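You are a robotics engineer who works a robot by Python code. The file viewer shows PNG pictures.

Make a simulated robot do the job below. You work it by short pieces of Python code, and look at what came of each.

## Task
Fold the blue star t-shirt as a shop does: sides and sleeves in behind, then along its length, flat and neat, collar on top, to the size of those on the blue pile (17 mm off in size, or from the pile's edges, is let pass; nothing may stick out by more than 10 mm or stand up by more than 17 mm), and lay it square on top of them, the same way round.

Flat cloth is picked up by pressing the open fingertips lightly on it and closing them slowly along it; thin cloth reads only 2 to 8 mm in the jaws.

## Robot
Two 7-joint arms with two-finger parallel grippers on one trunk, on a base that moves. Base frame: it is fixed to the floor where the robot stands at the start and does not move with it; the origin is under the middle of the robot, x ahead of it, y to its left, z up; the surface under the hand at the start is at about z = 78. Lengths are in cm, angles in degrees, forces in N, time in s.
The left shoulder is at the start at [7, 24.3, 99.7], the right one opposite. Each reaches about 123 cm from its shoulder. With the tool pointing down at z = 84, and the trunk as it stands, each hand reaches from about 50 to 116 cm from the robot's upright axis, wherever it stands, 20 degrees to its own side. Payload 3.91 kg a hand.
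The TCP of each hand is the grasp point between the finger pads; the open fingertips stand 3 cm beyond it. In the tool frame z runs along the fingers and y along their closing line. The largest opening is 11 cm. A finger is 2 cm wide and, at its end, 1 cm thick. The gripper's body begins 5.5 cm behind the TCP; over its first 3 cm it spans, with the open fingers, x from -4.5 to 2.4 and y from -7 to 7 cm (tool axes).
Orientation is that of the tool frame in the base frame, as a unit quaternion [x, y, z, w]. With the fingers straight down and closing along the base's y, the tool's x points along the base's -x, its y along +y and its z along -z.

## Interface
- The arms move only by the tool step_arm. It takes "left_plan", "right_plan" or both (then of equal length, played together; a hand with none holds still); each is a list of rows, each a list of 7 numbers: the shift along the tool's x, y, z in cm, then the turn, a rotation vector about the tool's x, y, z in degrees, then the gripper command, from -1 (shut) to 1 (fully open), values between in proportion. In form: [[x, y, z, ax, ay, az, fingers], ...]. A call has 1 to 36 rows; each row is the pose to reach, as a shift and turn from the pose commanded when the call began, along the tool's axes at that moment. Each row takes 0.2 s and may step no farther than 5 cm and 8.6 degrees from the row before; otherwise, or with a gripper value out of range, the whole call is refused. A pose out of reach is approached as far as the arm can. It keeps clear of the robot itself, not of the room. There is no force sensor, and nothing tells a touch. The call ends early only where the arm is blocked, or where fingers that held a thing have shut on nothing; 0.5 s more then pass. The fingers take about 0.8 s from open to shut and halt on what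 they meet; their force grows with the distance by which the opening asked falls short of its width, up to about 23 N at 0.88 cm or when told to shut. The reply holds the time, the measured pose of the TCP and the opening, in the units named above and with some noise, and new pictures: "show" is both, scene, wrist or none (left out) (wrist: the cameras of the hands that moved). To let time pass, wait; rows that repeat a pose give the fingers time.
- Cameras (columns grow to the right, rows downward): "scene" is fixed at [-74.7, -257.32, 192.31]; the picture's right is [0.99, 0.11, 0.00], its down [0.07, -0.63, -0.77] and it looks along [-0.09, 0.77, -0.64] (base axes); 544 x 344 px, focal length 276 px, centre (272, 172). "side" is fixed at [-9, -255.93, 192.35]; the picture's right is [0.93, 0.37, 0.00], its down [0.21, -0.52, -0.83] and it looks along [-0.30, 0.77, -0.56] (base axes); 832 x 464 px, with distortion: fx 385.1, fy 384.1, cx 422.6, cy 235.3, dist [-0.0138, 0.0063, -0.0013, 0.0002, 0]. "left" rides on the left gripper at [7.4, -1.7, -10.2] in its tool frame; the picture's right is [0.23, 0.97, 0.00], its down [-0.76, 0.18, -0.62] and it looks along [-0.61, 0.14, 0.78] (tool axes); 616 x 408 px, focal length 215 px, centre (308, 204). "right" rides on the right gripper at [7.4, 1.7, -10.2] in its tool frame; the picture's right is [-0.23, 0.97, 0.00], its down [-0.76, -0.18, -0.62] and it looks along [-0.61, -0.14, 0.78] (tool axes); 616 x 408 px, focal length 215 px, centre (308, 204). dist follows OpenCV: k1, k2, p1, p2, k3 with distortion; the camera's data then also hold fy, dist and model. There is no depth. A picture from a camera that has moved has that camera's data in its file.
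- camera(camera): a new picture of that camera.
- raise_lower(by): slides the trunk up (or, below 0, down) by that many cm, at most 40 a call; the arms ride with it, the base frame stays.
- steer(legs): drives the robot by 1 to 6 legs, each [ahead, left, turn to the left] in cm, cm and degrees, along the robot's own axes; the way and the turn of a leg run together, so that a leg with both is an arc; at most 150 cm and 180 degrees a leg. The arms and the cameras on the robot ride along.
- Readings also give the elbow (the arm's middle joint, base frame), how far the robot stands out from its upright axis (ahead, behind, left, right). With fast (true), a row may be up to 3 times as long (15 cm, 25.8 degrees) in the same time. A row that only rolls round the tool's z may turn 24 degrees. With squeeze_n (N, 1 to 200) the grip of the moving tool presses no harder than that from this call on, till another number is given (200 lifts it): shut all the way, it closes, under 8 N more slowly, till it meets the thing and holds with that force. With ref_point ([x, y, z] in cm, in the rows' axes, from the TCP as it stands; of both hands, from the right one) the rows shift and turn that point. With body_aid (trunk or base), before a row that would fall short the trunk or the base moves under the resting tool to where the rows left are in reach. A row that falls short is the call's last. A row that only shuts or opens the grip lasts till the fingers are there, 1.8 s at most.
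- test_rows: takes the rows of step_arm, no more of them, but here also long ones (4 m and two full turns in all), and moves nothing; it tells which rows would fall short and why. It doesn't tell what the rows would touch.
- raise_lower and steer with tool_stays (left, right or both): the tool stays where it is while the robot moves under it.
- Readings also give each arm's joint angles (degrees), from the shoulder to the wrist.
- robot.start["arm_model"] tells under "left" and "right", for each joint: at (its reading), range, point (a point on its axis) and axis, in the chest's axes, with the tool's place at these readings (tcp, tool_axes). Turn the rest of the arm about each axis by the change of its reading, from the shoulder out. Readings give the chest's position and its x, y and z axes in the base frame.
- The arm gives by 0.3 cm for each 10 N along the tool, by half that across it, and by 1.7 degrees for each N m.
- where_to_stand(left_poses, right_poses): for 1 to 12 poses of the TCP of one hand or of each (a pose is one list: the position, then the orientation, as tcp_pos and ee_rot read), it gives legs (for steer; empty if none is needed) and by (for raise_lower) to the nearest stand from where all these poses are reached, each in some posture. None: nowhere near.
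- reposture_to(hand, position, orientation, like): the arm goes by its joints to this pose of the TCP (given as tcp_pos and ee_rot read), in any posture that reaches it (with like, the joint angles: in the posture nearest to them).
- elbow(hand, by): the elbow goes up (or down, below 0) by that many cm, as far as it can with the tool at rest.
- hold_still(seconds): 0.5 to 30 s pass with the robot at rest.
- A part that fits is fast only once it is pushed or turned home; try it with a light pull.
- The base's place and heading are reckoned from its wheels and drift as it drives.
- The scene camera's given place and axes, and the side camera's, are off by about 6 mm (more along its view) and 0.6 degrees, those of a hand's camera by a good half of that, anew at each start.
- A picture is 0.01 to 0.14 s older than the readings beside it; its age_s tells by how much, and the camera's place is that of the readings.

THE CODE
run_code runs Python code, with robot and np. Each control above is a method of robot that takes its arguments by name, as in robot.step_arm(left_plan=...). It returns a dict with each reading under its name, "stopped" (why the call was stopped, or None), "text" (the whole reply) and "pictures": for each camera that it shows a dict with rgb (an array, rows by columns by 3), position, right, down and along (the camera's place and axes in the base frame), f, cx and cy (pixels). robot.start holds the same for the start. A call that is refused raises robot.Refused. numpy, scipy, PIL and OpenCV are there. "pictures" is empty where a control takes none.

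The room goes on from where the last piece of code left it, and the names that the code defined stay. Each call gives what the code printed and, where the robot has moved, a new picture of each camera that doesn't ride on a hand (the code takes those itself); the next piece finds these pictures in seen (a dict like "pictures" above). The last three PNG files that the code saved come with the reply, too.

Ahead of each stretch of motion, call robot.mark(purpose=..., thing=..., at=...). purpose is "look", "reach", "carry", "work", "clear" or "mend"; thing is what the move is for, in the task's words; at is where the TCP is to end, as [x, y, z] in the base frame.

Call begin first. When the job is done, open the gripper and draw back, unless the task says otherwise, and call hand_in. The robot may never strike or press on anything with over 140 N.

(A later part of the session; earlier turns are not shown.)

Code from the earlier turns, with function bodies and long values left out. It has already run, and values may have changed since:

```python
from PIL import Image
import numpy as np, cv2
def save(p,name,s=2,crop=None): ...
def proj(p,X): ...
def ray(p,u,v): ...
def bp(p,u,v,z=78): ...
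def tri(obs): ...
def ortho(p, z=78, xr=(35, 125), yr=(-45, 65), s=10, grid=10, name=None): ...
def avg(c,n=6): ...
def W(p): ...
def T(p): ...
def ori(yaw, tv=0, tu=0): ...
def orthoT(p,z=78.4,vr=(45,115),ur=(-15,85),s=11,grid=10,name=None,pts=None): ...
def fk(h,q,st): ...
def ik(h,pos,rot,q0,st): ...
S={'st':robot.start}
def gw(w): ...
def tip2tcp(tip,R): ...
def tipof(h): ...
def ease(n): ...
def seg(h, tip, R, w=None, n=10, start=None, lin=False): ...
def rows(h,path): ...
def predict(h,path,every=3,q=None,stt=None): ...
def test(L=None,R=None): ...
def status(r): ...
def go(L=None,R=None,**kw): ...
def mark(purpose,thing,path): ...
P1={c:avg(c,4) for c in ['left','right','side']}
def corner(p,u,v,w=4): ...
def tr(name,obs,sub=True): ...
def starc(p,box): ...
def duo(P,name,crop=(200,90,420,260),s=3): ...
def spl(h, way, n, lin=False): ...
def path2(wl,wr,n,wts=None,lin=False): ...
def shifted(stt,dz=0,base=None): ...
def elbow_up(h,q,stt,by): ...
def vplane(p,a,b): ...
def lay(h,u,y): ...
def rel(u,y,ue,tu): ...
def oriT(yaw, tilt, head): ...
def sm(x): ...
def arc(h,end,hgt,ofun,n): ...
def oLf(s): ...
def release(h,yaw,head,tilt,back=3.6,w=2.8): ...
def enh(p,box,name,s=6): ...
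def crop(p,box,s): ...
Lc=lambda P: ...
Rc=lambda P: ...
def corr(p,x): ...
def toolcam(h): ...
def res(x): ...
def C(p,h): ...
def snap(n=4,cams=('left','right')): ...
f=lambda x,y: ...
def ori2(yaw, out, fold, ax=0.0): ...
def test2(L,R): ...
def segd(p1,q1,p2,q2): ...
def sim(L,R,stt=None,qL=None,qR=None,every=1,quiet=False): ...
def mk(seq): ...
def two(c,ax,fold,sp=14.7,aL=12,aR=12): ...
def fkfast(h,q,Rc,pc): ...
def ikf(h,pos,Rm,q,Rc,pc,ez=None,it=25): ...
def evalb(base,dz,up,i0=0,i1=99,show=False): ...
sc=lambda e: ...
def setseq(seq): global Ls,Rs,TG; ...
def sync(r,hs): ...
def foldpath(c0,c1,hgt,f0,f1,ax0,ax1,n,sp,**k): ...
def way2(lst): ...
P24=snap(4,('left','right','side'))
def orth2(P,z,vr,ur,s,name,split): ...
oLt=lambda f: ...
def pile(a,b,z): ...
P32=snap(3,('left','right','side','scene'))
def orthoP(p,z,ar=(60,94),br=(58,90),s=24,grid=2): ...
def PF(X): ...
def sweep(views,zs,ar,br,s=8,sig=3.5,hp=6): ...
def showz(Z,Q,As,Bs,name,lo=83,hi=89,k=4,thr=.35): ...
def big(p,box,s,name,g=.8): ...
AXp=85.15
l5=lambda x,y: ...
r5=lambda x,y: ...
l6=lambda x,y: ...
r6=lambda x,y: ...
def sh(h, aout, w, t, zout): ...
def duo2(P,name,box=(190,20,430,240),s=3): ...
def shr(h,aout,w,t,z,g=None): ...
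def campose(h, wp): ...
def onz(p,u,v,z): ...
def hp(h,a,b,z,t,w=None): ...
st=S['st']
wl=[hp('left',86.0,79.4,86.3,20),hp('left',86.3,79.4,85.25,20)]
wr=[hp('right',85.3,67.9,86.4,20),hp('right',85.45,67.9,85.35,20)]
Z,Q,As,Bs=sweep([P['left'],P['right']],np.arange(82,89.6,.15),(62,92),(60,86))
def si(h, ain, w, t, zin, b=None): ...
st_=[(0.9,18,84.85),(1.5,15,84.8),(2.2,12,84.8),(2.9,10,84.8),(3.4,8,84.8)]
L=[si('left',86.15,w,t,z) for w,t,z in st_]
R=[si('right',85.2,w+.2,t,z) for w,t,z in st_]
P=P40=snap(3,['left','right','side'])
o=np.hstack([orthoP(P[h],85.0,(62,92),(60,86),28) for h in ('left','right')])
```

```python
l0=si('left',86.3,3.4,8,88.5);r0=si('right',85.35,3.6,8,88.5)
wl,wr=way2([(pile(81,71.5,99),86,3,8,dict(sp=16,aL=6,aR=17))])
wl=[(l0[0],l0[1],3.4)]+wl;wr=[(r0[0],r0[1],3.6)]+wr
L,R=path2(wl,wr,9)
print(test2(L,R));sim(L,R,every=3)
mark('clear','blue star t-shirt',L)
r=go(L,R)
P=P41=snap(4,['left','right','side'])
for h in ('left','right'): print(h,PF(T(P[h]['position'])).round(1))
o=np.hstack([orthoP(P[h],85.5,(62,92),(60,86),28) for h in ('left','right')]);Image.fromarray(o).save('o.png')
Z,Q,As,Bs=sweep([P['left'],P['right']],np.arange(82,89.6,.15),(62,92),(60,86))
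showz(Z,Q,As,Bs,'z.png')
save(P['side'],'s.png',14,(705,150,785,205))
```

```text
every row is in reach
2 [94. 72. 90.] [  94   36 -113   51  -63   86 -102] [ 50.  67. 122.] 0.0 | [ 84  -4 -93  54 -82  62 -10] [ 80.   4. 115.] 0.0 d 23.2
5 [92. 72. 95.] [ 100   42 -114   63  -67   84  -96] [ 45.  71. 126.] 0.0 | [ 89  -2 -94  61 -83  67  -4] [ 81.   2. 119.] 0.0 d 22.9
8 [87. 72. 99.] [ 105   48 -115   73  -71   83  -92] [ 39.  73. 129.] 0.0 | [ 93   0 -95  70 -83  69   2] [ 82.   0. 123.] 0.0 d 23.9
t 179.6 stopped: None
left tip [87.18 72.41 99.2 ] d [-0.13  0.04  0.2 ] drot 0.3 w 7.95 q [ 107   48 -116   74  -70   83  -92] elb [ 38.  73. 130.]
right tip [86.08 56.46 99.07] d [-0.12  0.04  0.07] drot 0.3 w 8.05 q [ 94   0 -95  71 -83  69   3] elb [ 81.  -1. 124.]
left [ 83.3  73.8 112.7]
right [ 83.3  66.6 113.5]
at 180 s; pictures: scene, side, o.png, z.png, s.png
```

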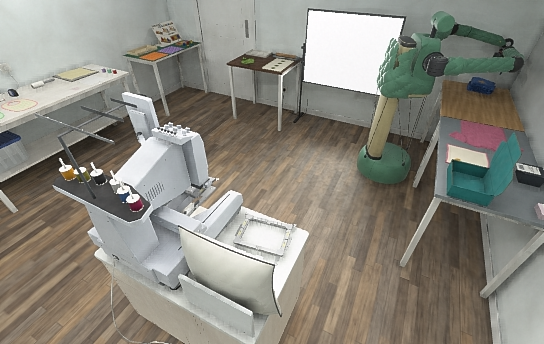

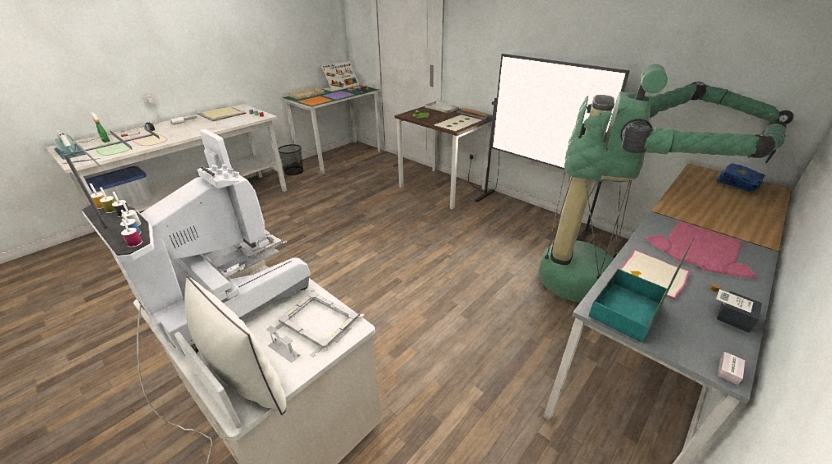

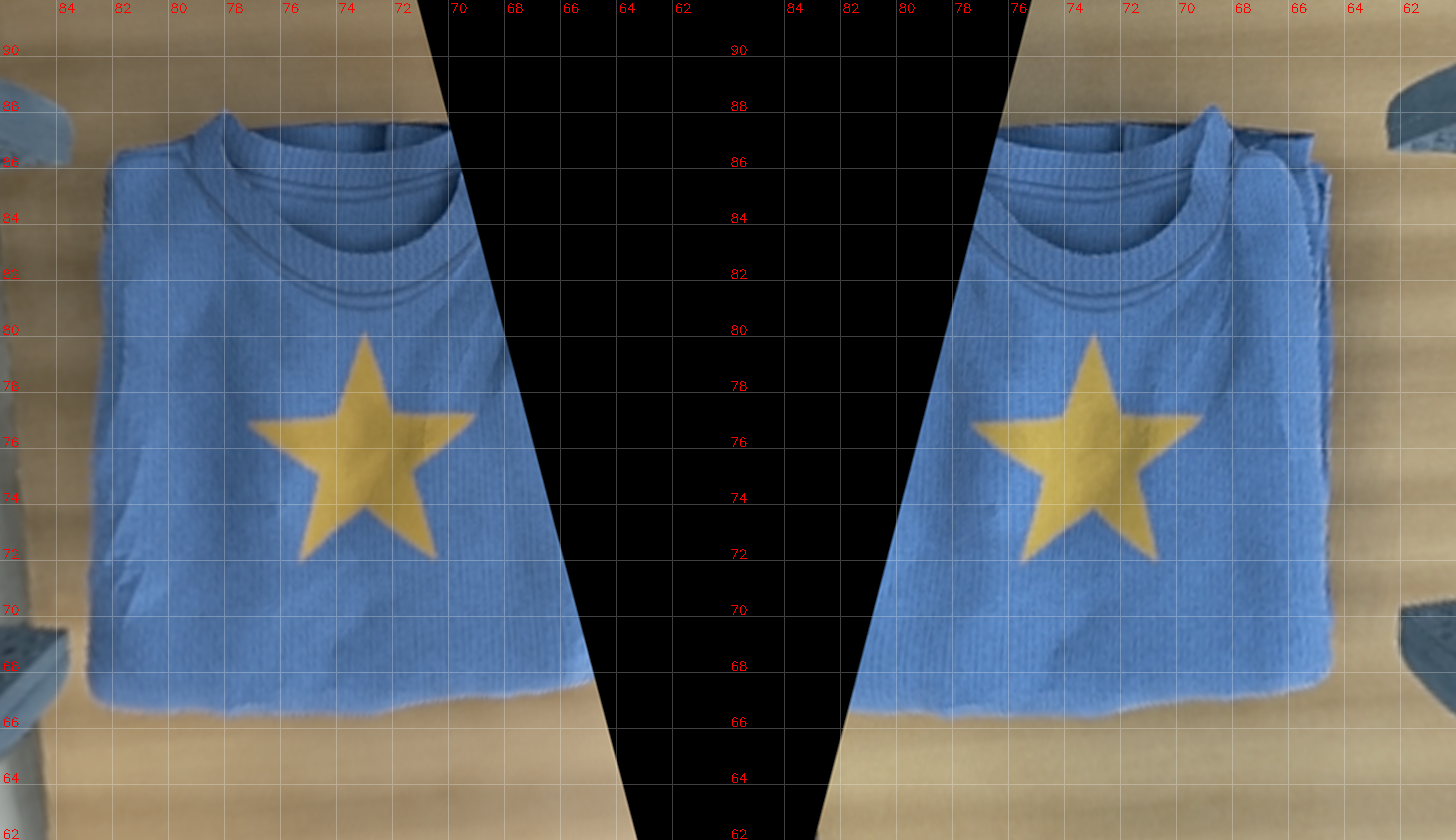

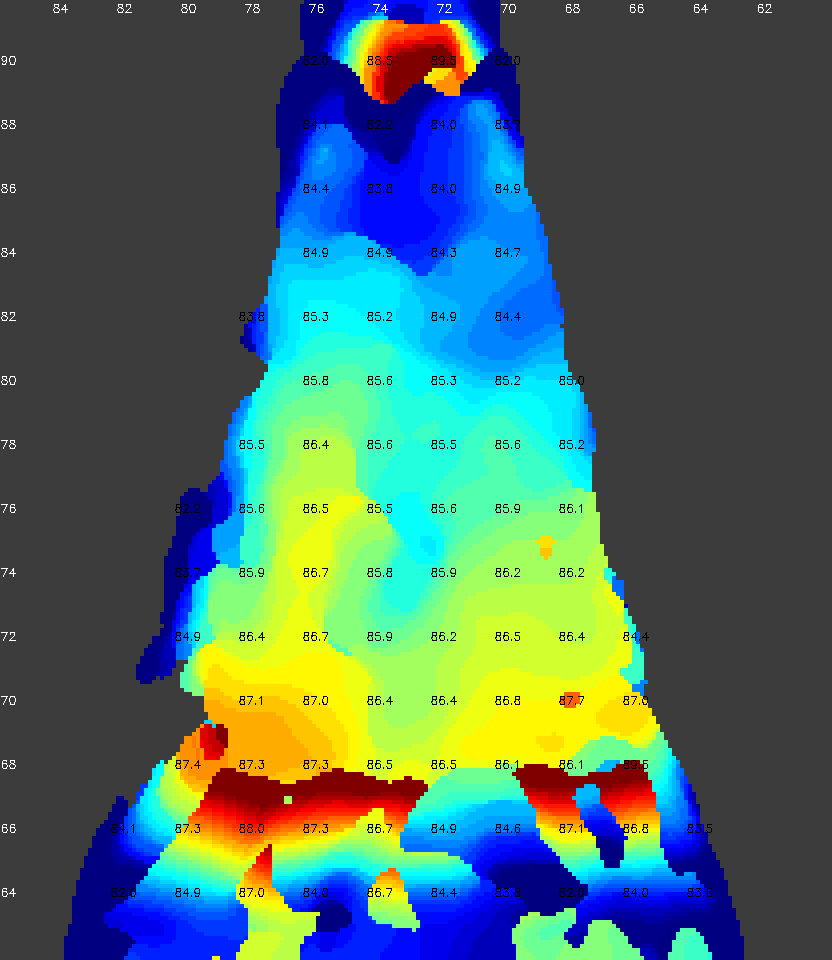

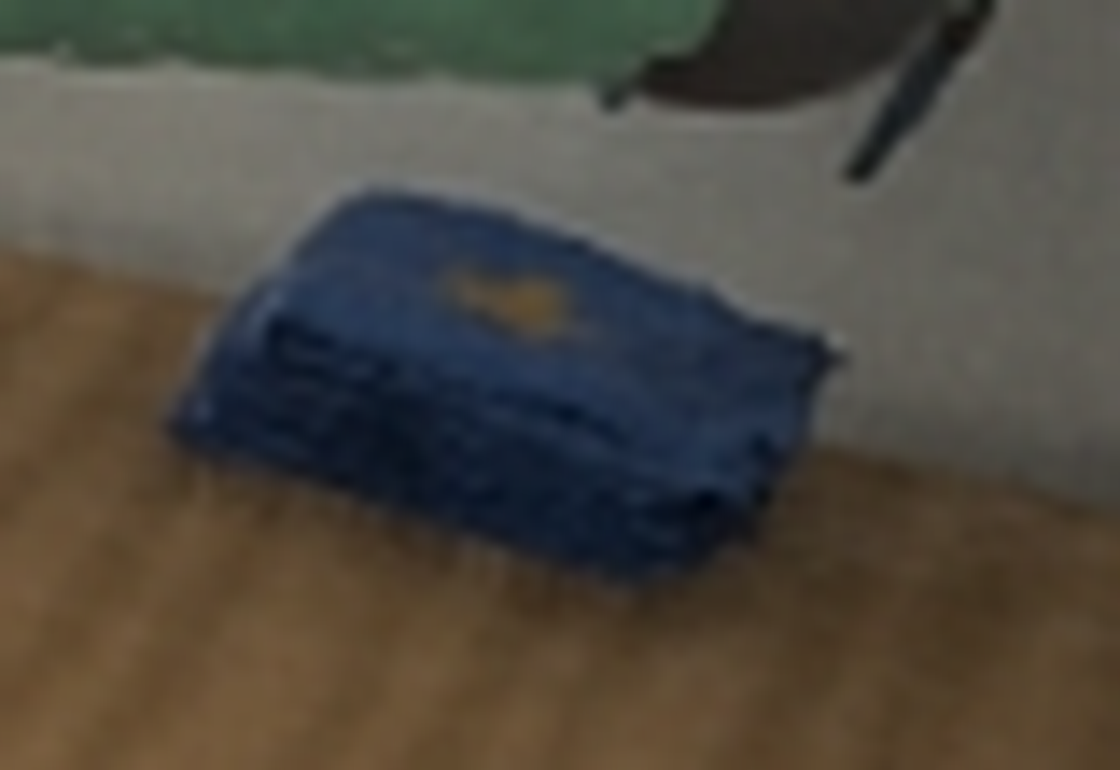

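```python
for i in range(42):
    p=globals()['P%d'%i]
    for h in ('left','right'):
        if h in p and 'rgb' in p[h]:
            X=W(np.array([pile(a,b,83.3) for a,b in [(67,65),(67,82),(77,73),(87,73)]]));uv=proj(p[h],X)
            dz=(X-np.array(p[h]['position']))@np.array(p[h]['along'])
            ok=(uv[:,0]>0)&(uv[:,0]<616)&(uv[:,1]>0)&(uv[:,1]<300)&(dz>0)
            if ok[:3].sum()>=2 and i<=33: print(i,h,ok.astype(int),PF(T(p[h]['position'])).round(0),dz.round(0))
Z,Q,As,Bs=sweep([P40['left'],P40['right'],P41['left'],P41['right']],np.arange(82,89.6,.15),(62,92),(60,86))
showz(Z,Q,As,Bs,'z.png',thr=.3)
Sd=P41['side'];box=(705,150,785,205);k=14
c=crop(Sd,box,k).astype(np.float32);c=(255*np.clip(c/170,0,1)**.7).astype(np.uint8).copy()
def ln(p,q,col):
    u=(proj(Sd,W(np.array([pile(*p),pile(*q)])))-box[:2])*k;cv2.line(c,tuple(u[0].astype(int)),tuple(u[1].astype(int)),col,1)
for z in (78,83,87):
    for p,q in [((66,64.5),(86,64.5)),((86,64.5),(86,82.4)),((86,82.4),(66,82.4)),((66,82.4),(66,64.5))]: ln(p+(z,),q+(z,),{78:(255,255,0),83:(0,255,0),87:(255,0,0)}[z])
for p in [(66,64.5),(86,64.5),(86,82.4),(66,82.4)]: ln(p+(78,),p+(87,),(255,255,255))
Image.fromarray(c).save('s.png')
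```

```text
0 left [1 1 1 1] [ 46.  33. 116.] [48. 54. 56. 61.]
1 left [1 1 1 1] [ 80.  49. 115.] [33. 47. 38. 36.]
5 left [1 1 1 1] [ 89.  37. 127.] [46. 57. 53. 55.]
6 left [1 0 1 1] [56. 35. 90.] [28. 39. 37. 40.]
10 left [1 1 1 1] [66. 24. 91.] [35. 48. 41. 41.]
18 left [1 0 1 0] [68. 31. 93.] [27. 36. 29. 26.]
19 left [1 1 1 1] [ 67.  31. 117.] [45. 53. 46. 44.]
20 left [1 1 1 1] [ 84.  31. 117.] [49. 57. 50. 48.]
24 left [1 0 1 0] [ 70.  47. 103.] [17. 19. 23. 27.]
31 left [1 0 1 0] [ 67.  44. 102.] [18. 21. 24. 29.]
32 left [0 1 1 0] [ 73.  74. 116.] [21. 30. 20. 15.]
32 right [1 0 1 0] [ 73.  68. 117.] [30. 25. 22. 17.]
33 left [0 1 1 0] [90. 76. 97.] [19. 26. 16.  9.]
33 right [1 0 1 1] [91. 70. 98.] [27. 20. 17. 11.]
at 180 s; pictures: z.png, s.png
```

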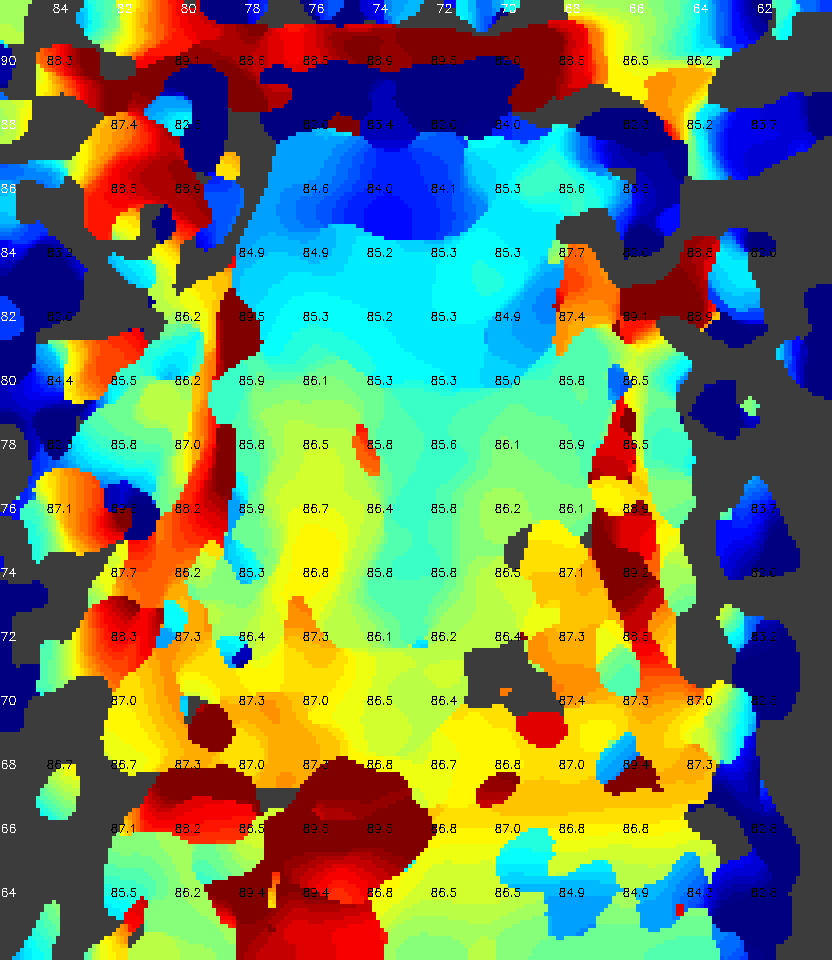

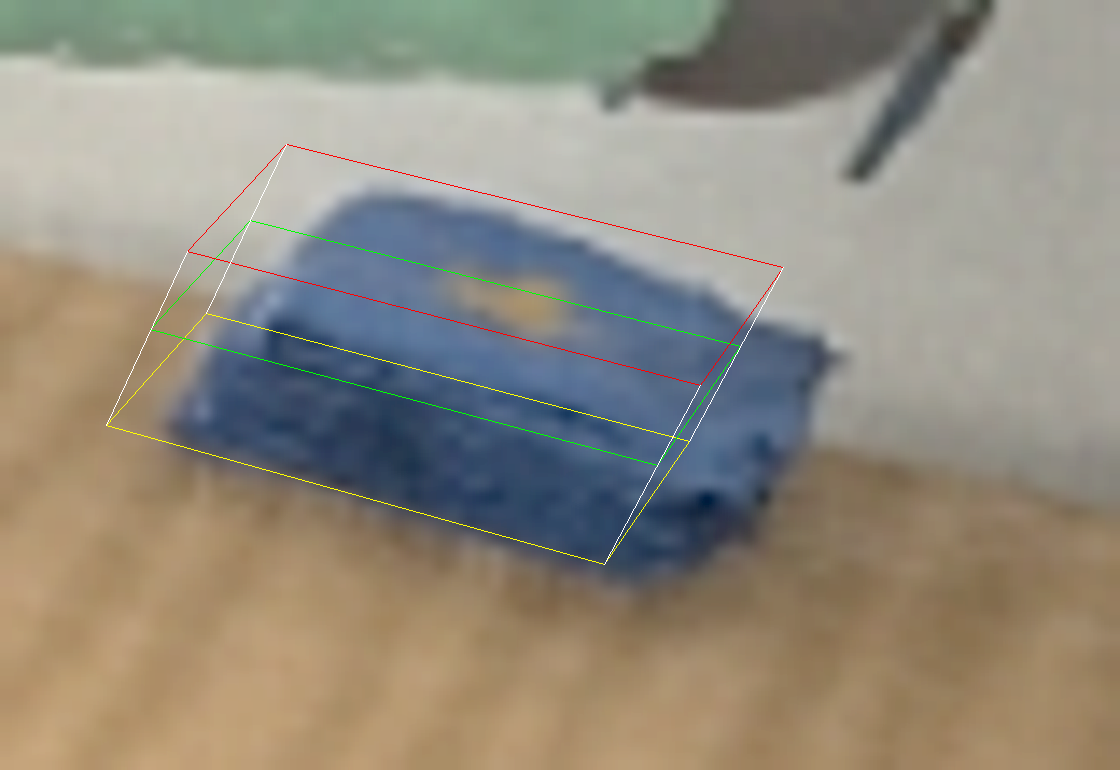

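```python
Z0,Q0,As,Bs=sweep([P32['left'],P32['right']],np.arange(80,86.6,.15),(62,92),(60,86))
showz(Z0,Q0,As,Bs,'z.png',lo=81,hi=86)
o=np.hstack([orthoP(P32[h],83,(62,92),(60,86),28) for h in ('left','right')]);Image.fromarray(o).save('o.png')
o=np.hstack([orthoP(P24['left'],83,(62,92),(60,86),28),orthoP(P1['left'],83,(62,92),(60,86),28)]);Image.fromarray(o).save('o2.png')
```

```text
at 180 s; pictures: z.png, o.png, o2.png
```

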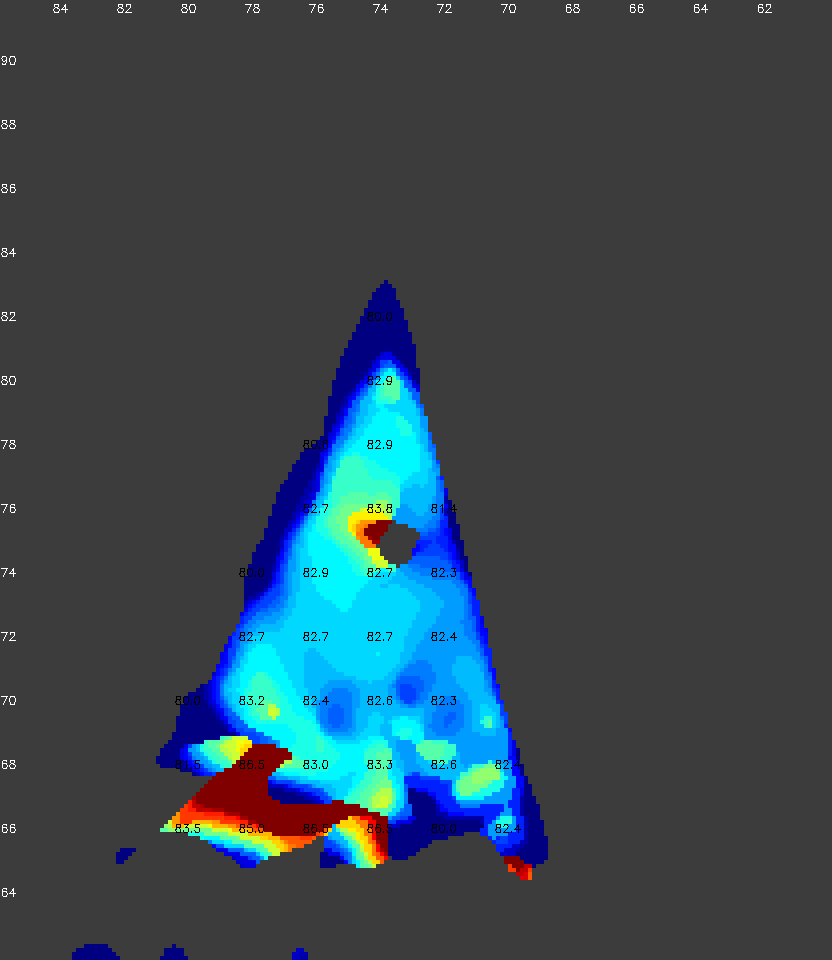

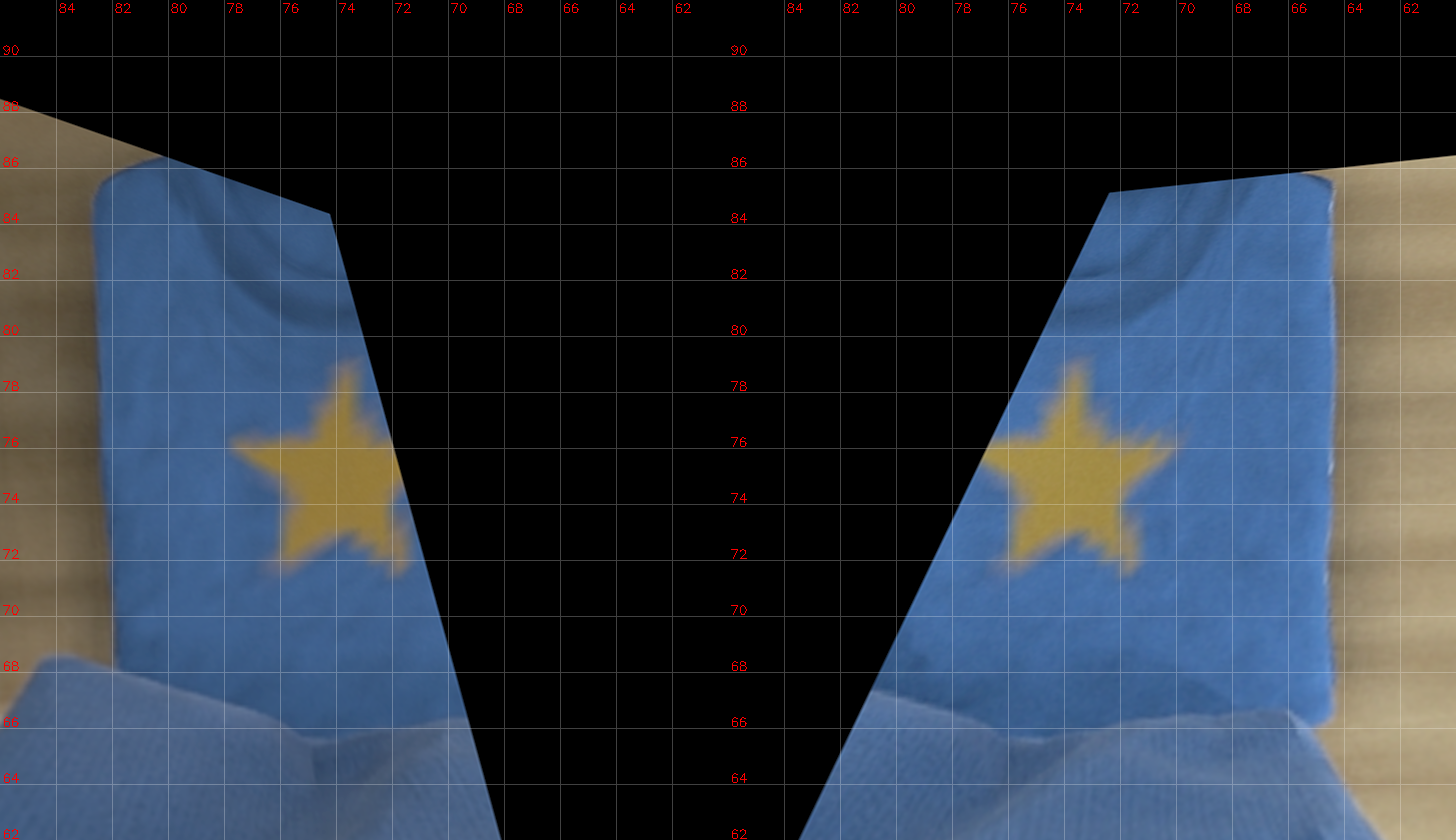

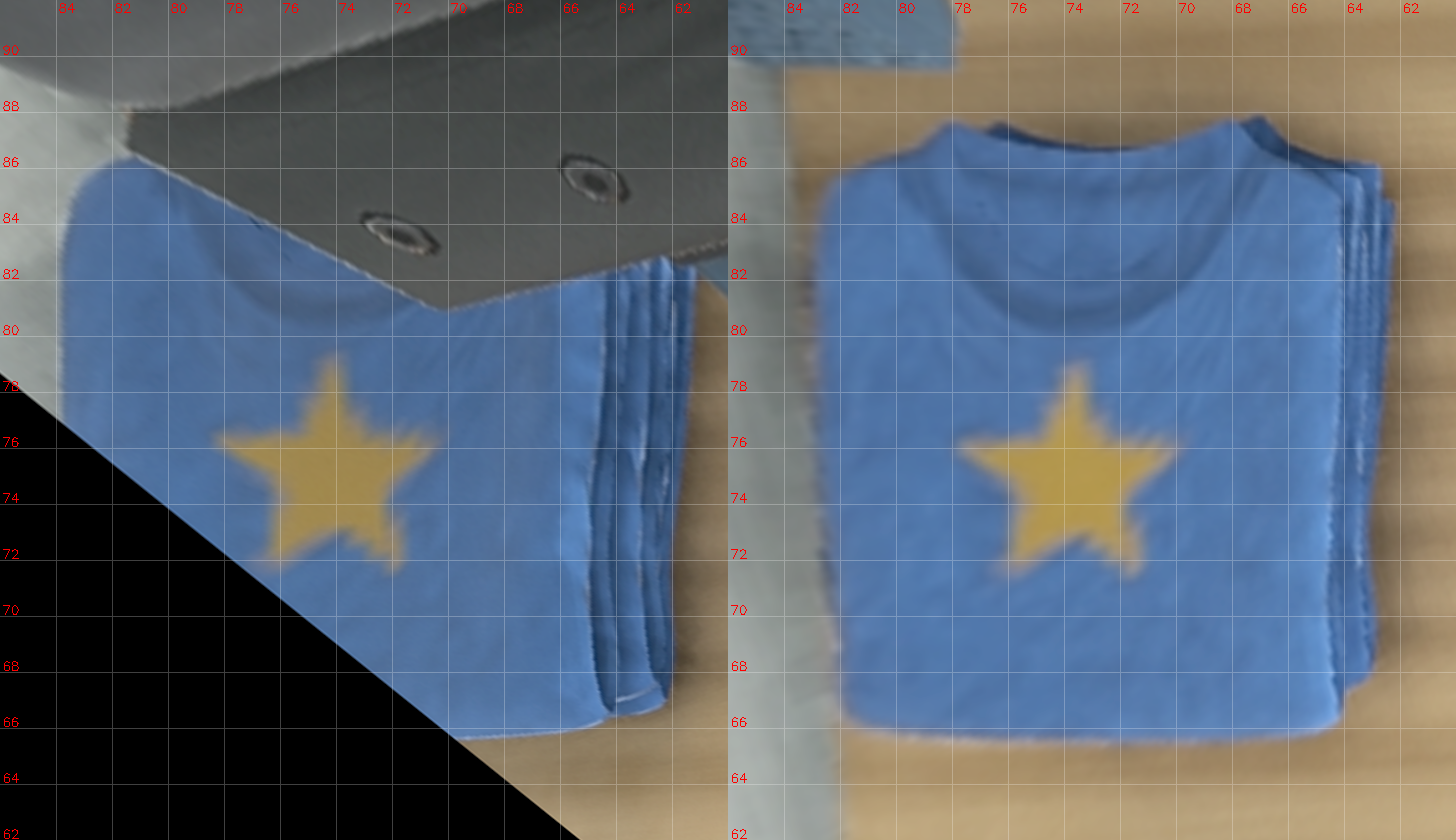

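```python
def pt(h,a,b,z,al,w,t=0):
    # z: height of the fingertips' lowest corner
    zc=z+0.8*np.sin(np.radians(al))+(w/2+.6)*abs(np.sin(np.radians(t)))
    return (pile(a,b,zc),ori2(0,-al,t,AXp) if h=='left' else ori2(-180,al,t,AXp),w)
wl=[pt('left',70.2,79.6,91,9,1.6),pt('left',69.6,79.6,88.0,9,1.6)]
wr=[pt('right',70.9,67.0,91,25,1.6),pt('right',70.3,67.0,88.0,25,1.6)]
L,R=path2(wl,wr,9)
L+= [ (lambda x:(x[0],x[1],gw(x[2])))(pt('left',69.6,79.6,z,9,1.6)) for z in (86.5,85.3,84.4)]
R+= [ (lambda x:(x[0],x[1],gw(x[2])))(pt('right',70.3,67.0,z,25,1.6)) for z in (86.5,85.3,84.4)]
print(test2(L,R));qL,qR,o=sim(L,R,every=2)
a=fk('left',qL,S['st']);print(T(a[2][3]).round(1),T(a[2][5]).round(1))
```

```text
every row is in reach
1 [84. 73. 98.] [ 107   51 -117   78  -71   81  -92] [ 36.  75. 129.] 0.0 | [ 93   0 -96  72 -85  66   6] [ 81.   1. 123.] 0.0 d 23.4
3 [80. 73. 96.] [ 106   56 -118   83  -72   79  -91] [ 32.  76. 128.] 0.0 | [ 92  -2 -97  76 -89  62  12] [ 81.   2. 122.] 0.0 d 23.2
5 [77. 73. 92.] [ 105   59 -118   86  -73   76  -92] [ 29.  77. 126.] 0.0 | [ 91  -2 -99  78 -94  58  17] [ 81.   2. 120.] 0.0 d 23.6
7 [76. 73. 89.] [ 103   60 -119   87  -73   74  -92] [ 28.  77. 125.] 0.0 | [  89   -2 -100   79  -97   55   19] [ 81.   3. 119.] 0.0 d 23.9
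9 [76. 73. 87.] [ 101   60 -119   87  -74   71  -93] [ 29.  77. 124.] 0.0 | [  88   -3 -102   78  -98   54   19] [ 80.   3. 117.] 0.0 d 23.9
11 [76. 73. 85.] [ 100   59 -120   86  -74   70  -93] [ 29.  77. 123.] 0.0 | [  86   -3 -102   78  -99   53   19] [ 80.   3. 116.] 0.0 d 23.9
[ 29.3  77.3 123.3] [ 76.4  76.9 106.3]
at 180 s; pictures: scene, side
```

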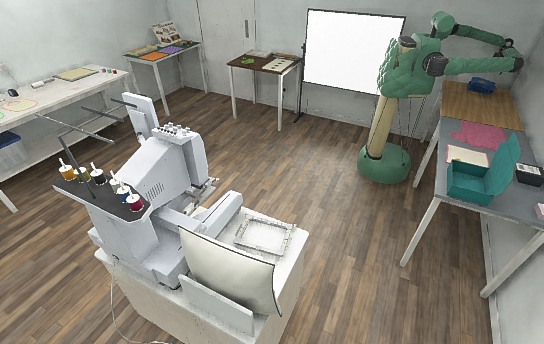

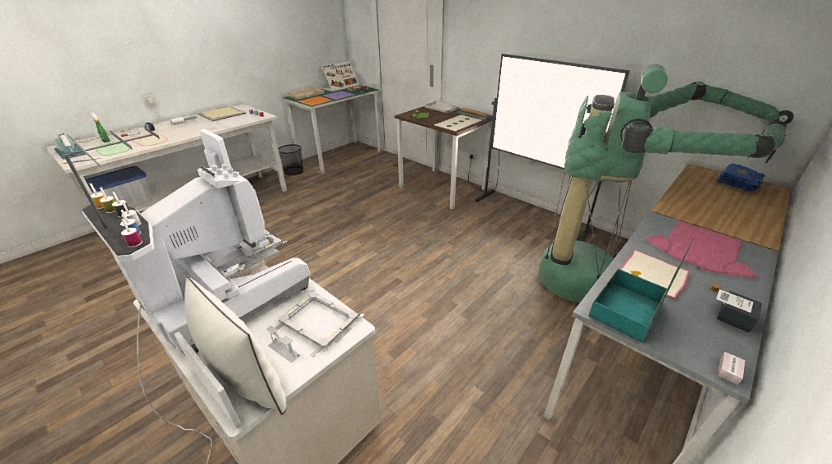

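```python
wl=[pt('left',70.8,79.6,92,9,1.3,8),pt('left',69.6,79.6,89.0,9,1.3,8)]
wr=[pt('right',71.5,67.0,92,25,1.3,8),pt('right',70.3,67.0,89.0,25,1.3,8)]
L,R=path2(wl,wr,8)
print(test2(L,R));sim(L,R,every=4)
mark('work','blue star t-shirt (pat the fold flat)',L)
r=go(L,R)
P=P42=snap(4,['left','right'])
for h in ('left','right'): print(h,PF(T(P[h]['position'])).round(1))
o=np.hstack([orthoP(P[h],86,(62,92),(60,86),28) for h in ('left','right')]);Image.fromarray(o).save('o.png')
Z,Q,As,Bs=sweep([P['left'],P['right'],P41['left'],P41['right']],np.arange(82,89.6,.15),(62,92),(60,86))
showz(Z,Q,As,Bs,'z.png')
duo2(P,'d.png',(130,0,490,260),2)
```

```text
every row is in reach
3 [80. 73. 95.] [ 106   54 -118   81  -70   83  -92] [ 34.  76. 128.] 0.0 | [ 90  -1 -95  74 -86  62  10] [ 81.   2. 120.] 0.0 d 23.2
7 [76. 73. 89.] [ 103   57 -120   84  -72   80  -92] [ 32.  77. 125.] 0.0 | [ 86  -2 -97  77 -90  56  14] [ 81.   2. 116.] 0.0 d 23.9
t 182.4 stopped: None
left tip [76.04 73.53 89.38] d [-0.05  0.1   0.08] drot 0.2 w 1.32 q [ 104   58 -120   85  -72   81  -92] elb [ 30.  76. 126.]
right tip [75.73 60.93 89.53] d [0.02 0.11 0.02] drot 0.3 w 1.3 q [ 87  -2 -97  78 -90  56  15] elb [ 81.   1. 117.]
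left [ 73.3  74.6 102.8]
right [ 73.9  68.  104. ]
at 182 s; pictures: scene, side, o.png, z.png, d.png
```

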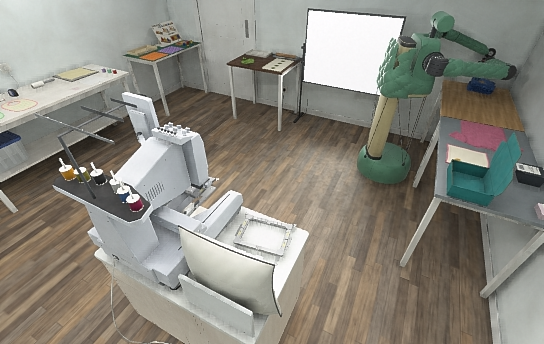

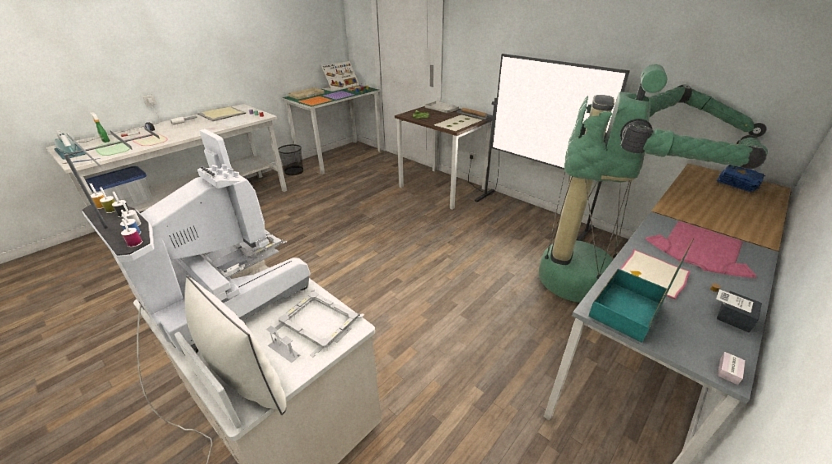

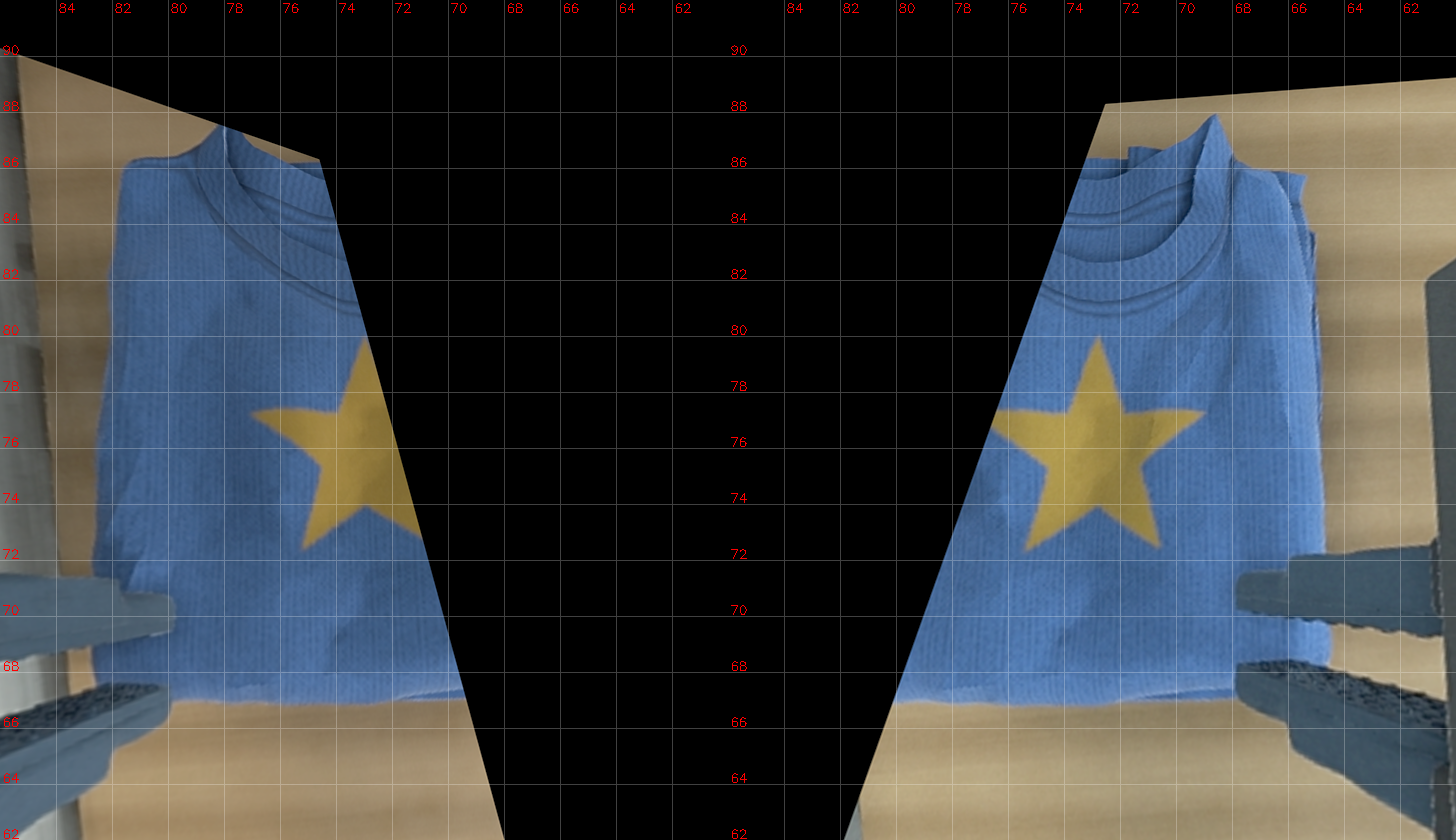

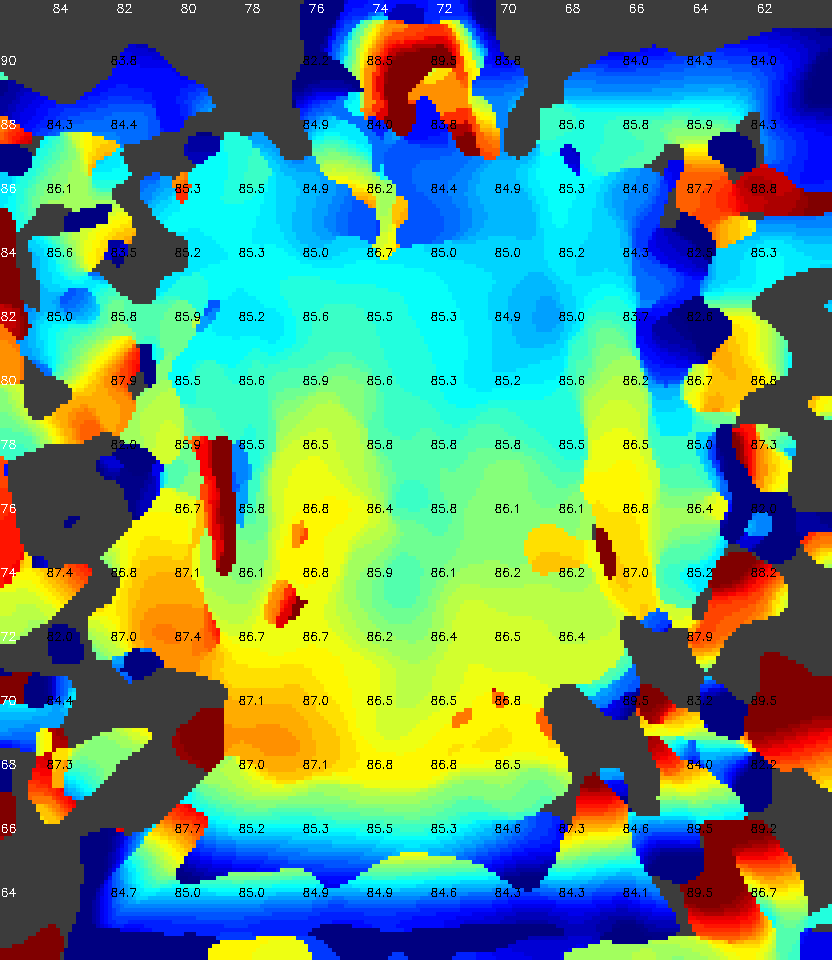

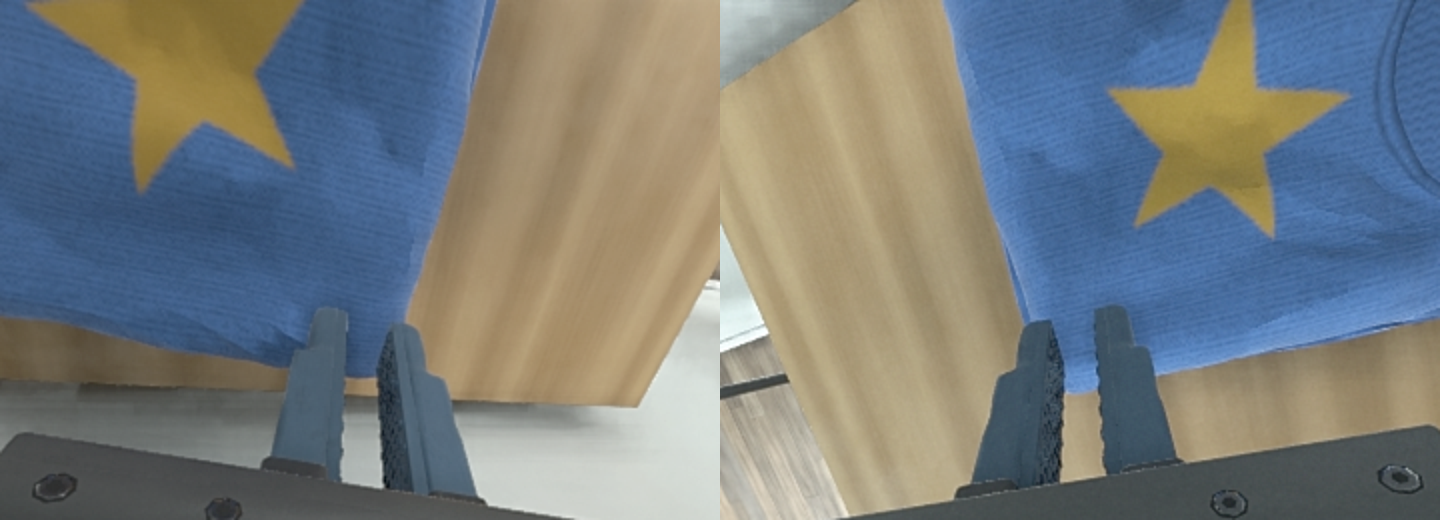

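```python
def ptr(*a):
    x=pt(*a);return (x[0],x[1],gw(x[2]))
zs=(87.6,86.4,85.3,84.5,84.0)
L=[ptr('left',69.7,79.6,z,9,1.3,t) for z,t in zip(zs,(7,6,5,4,4))]
R=[ptr('right',70.3,67.0,z,25,1.3,t) for z,t in zip(zs,(7,6,5,4,4))]
print(test2(L,R))
mark('work','blue star t-shirt (pat the fold flat)',L)
r=go(L,R)
P=P43=snap(3,['left','right'])
for h in ('left','right'): print(h,PF(T(P[h]['position'])).round(1))
o=np.hstack([orthoP(P[h],85,(62,92),(60,86),28) for h in ('left','right')]);Image.fromarray(o).save('o.png')
duo2(P,'d.png',(130,0,490,260),2)
Z,Q,As,Bs=sweep([P['left'],P['right']],np.arange(82,89.6,.15),(62,92),(60,86))
showz(Z,Q,As,Bs,'z.png')
```

```text
every row is in reach
t 183.9 stopped: None
left tip [76.11 73.47 84.38] d [-0.07  0.05  0.17] drot 0.1 w 1.32 q [ 100   59 -119   86  -74   74  -92] elb [ 30.  76. 124.]
right tip [75.68 60.88 84.48] d [-0.03  0.07  0.05] drot 0.1 w 1.3 q [  85   -2 -101   77  -96   53   17] elb [ 80.   2. 115.]
left [72.5 74.5 98. ]
right [72.8 67.9 99.1]
at 184 s; pictures: scene, side, o.png, d.png, z.png
```

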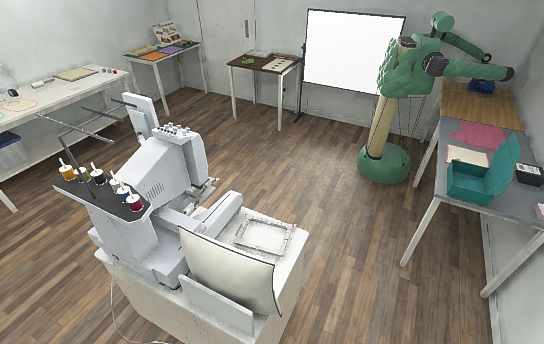

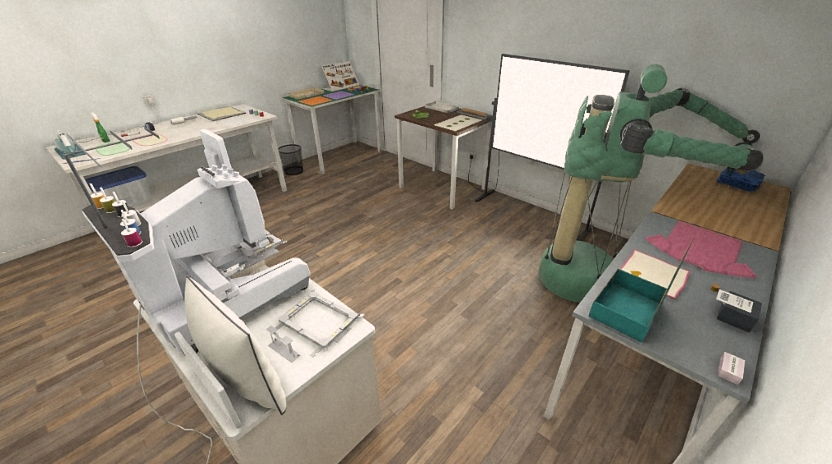

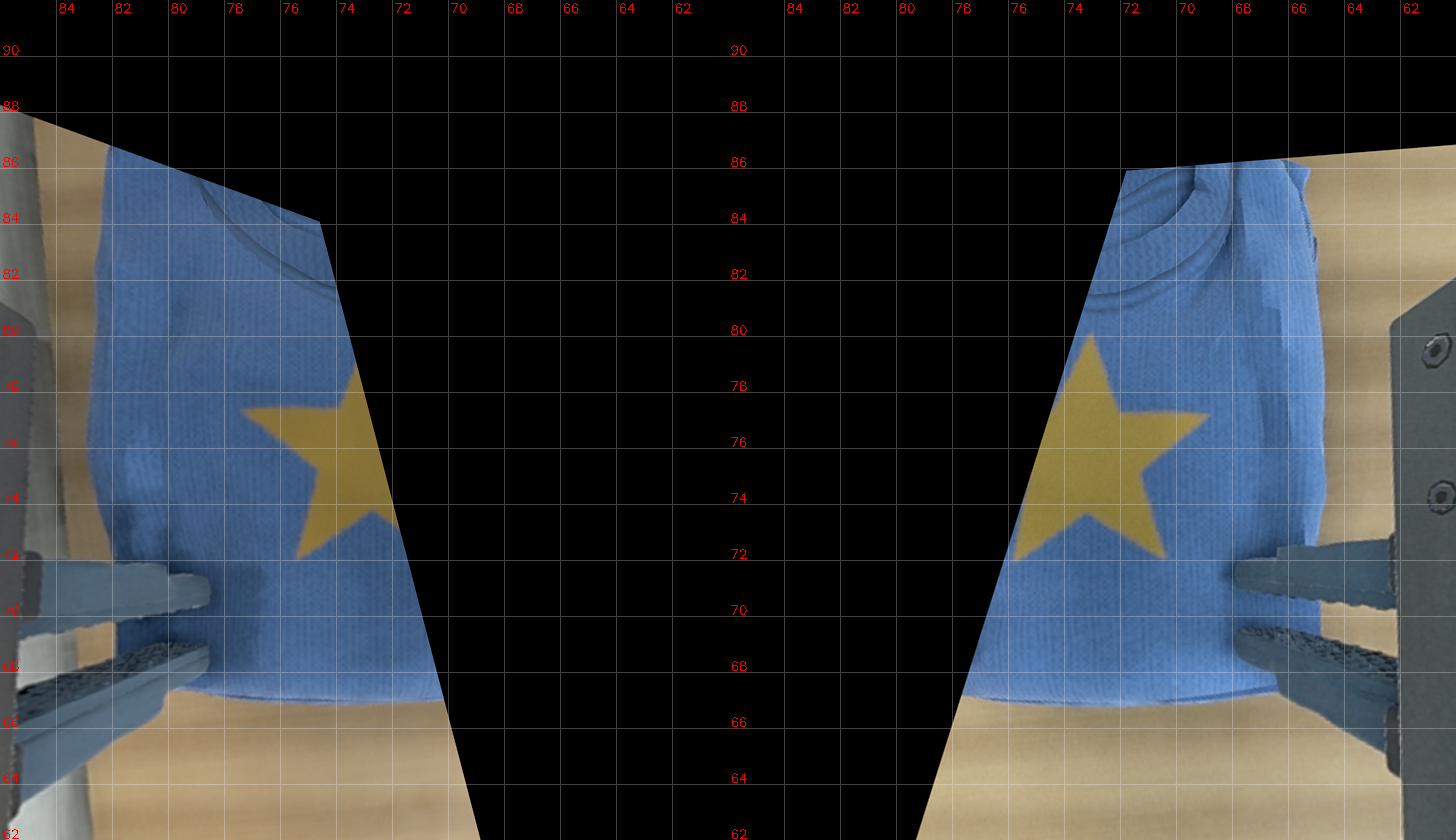

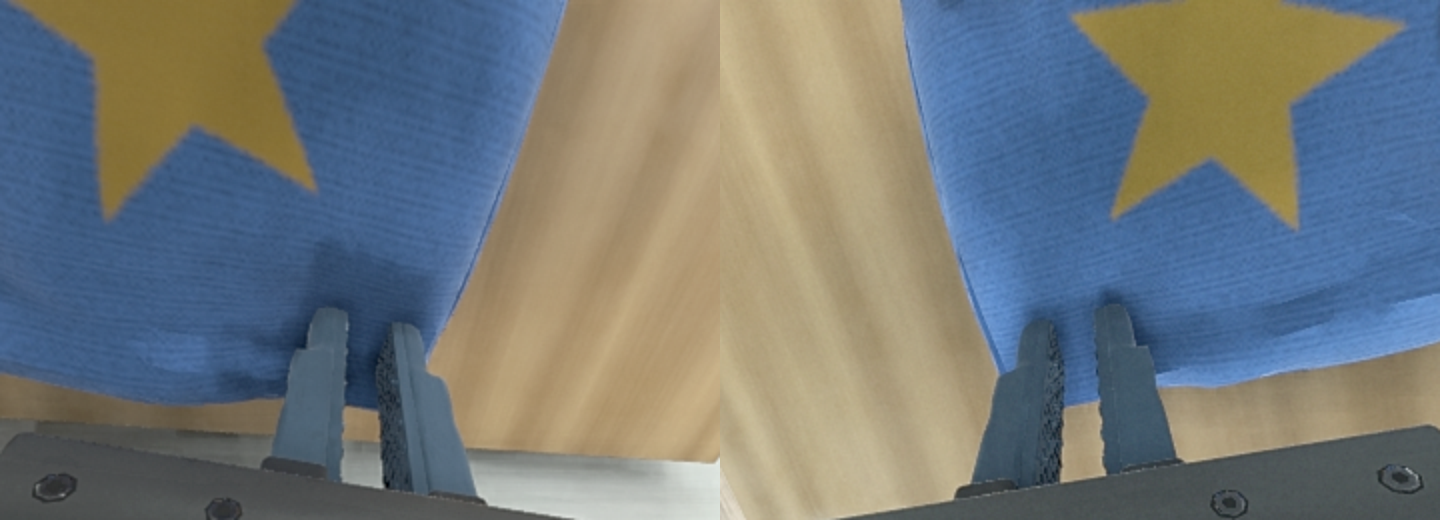

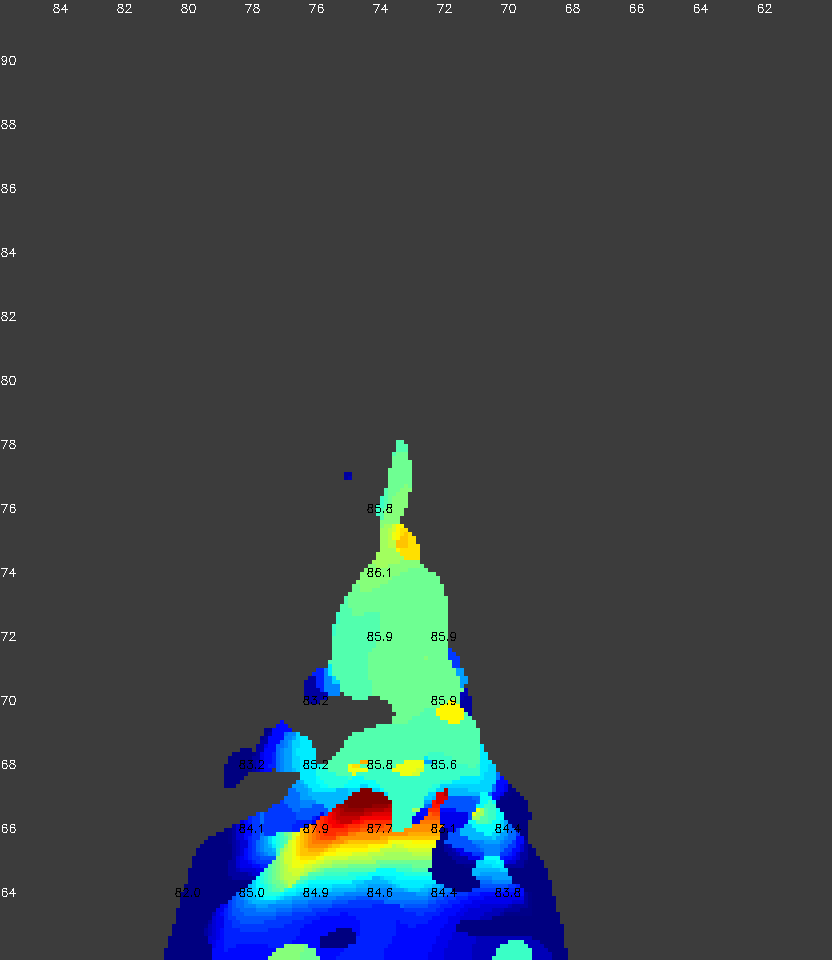

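```python
zs=(83.7,83.55,83.9,84.8,86.0,87.4,88.5,89.0);ts=(4,4,4,4,5,6,7,8)
L=[ptr('left',69.7,79.6,z,9,1.3,t) for z,t in zip(zs,ts)]
R=[ptr('right',70.3,67.0,z,25,1.3,t) for z,t in zip(zs,ts)]
r=go(L,R)
P=P44=snap(4,['left','right'])
o=np.hstack([orthoP(P[h],86,(62,92),(60,86),28) for h in ('left','right')]);Image.fromarray(o).save('o.png')
Z,Q,As,Bs=sweep([P['left'],P['right']],np.arange(82,89.6,.1),(62,82),(62,84))
showz(Z,Q,As,Bs,'z1.png')
Zb,Qb,As,Bs=sweep([P42['left'],P42['right']],np.arange(82,89.6,.1),(62,82),(62,84))
showz(Zb,Qb,As,Bs,'z0.png')
Image.fromarray(np.hstack([np.array(Image.open('z0.png')),np.array(Image.open('z1.png'))])).save('z.png')
import os;os.remove('z0.png');os.remove('z1.png')
Sd=avg('side',8)
ims=[]
for p in (P41['side'],Sd):
    c=crop(p,(712,158,772,198),14).astype(np.float32);c=(255*np.clip(c/170,0,1)**.7).astype(np.uint8).copy()
    for y in range(0,c.shape[0],56): cv2.line(c,(0,y),(c.shape[1],y),(255,255,0),1)
    ims.append(c)
Image.fromarray(np.hstack(ims)).save('s.png')
```

```text
t 186.0 stopped: None
left tip [76.14 73.49 89.42] d [-0.04  0.07  0.12] drot 0.4 w 1.32 q [ 103   58 -119   85  -72   81  -92] elb [ 30.  76. 126.]
right tip [75.72 60.87 89.47] d [ 0.    0.05 -0.04] drot 0.3 w 1.3 q [ 87  -2 -98  78 -90  56  15] elb [ 81.   1. 117.]
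at 186 s; pictures: scene, side, o.png, z.png, s.png
```

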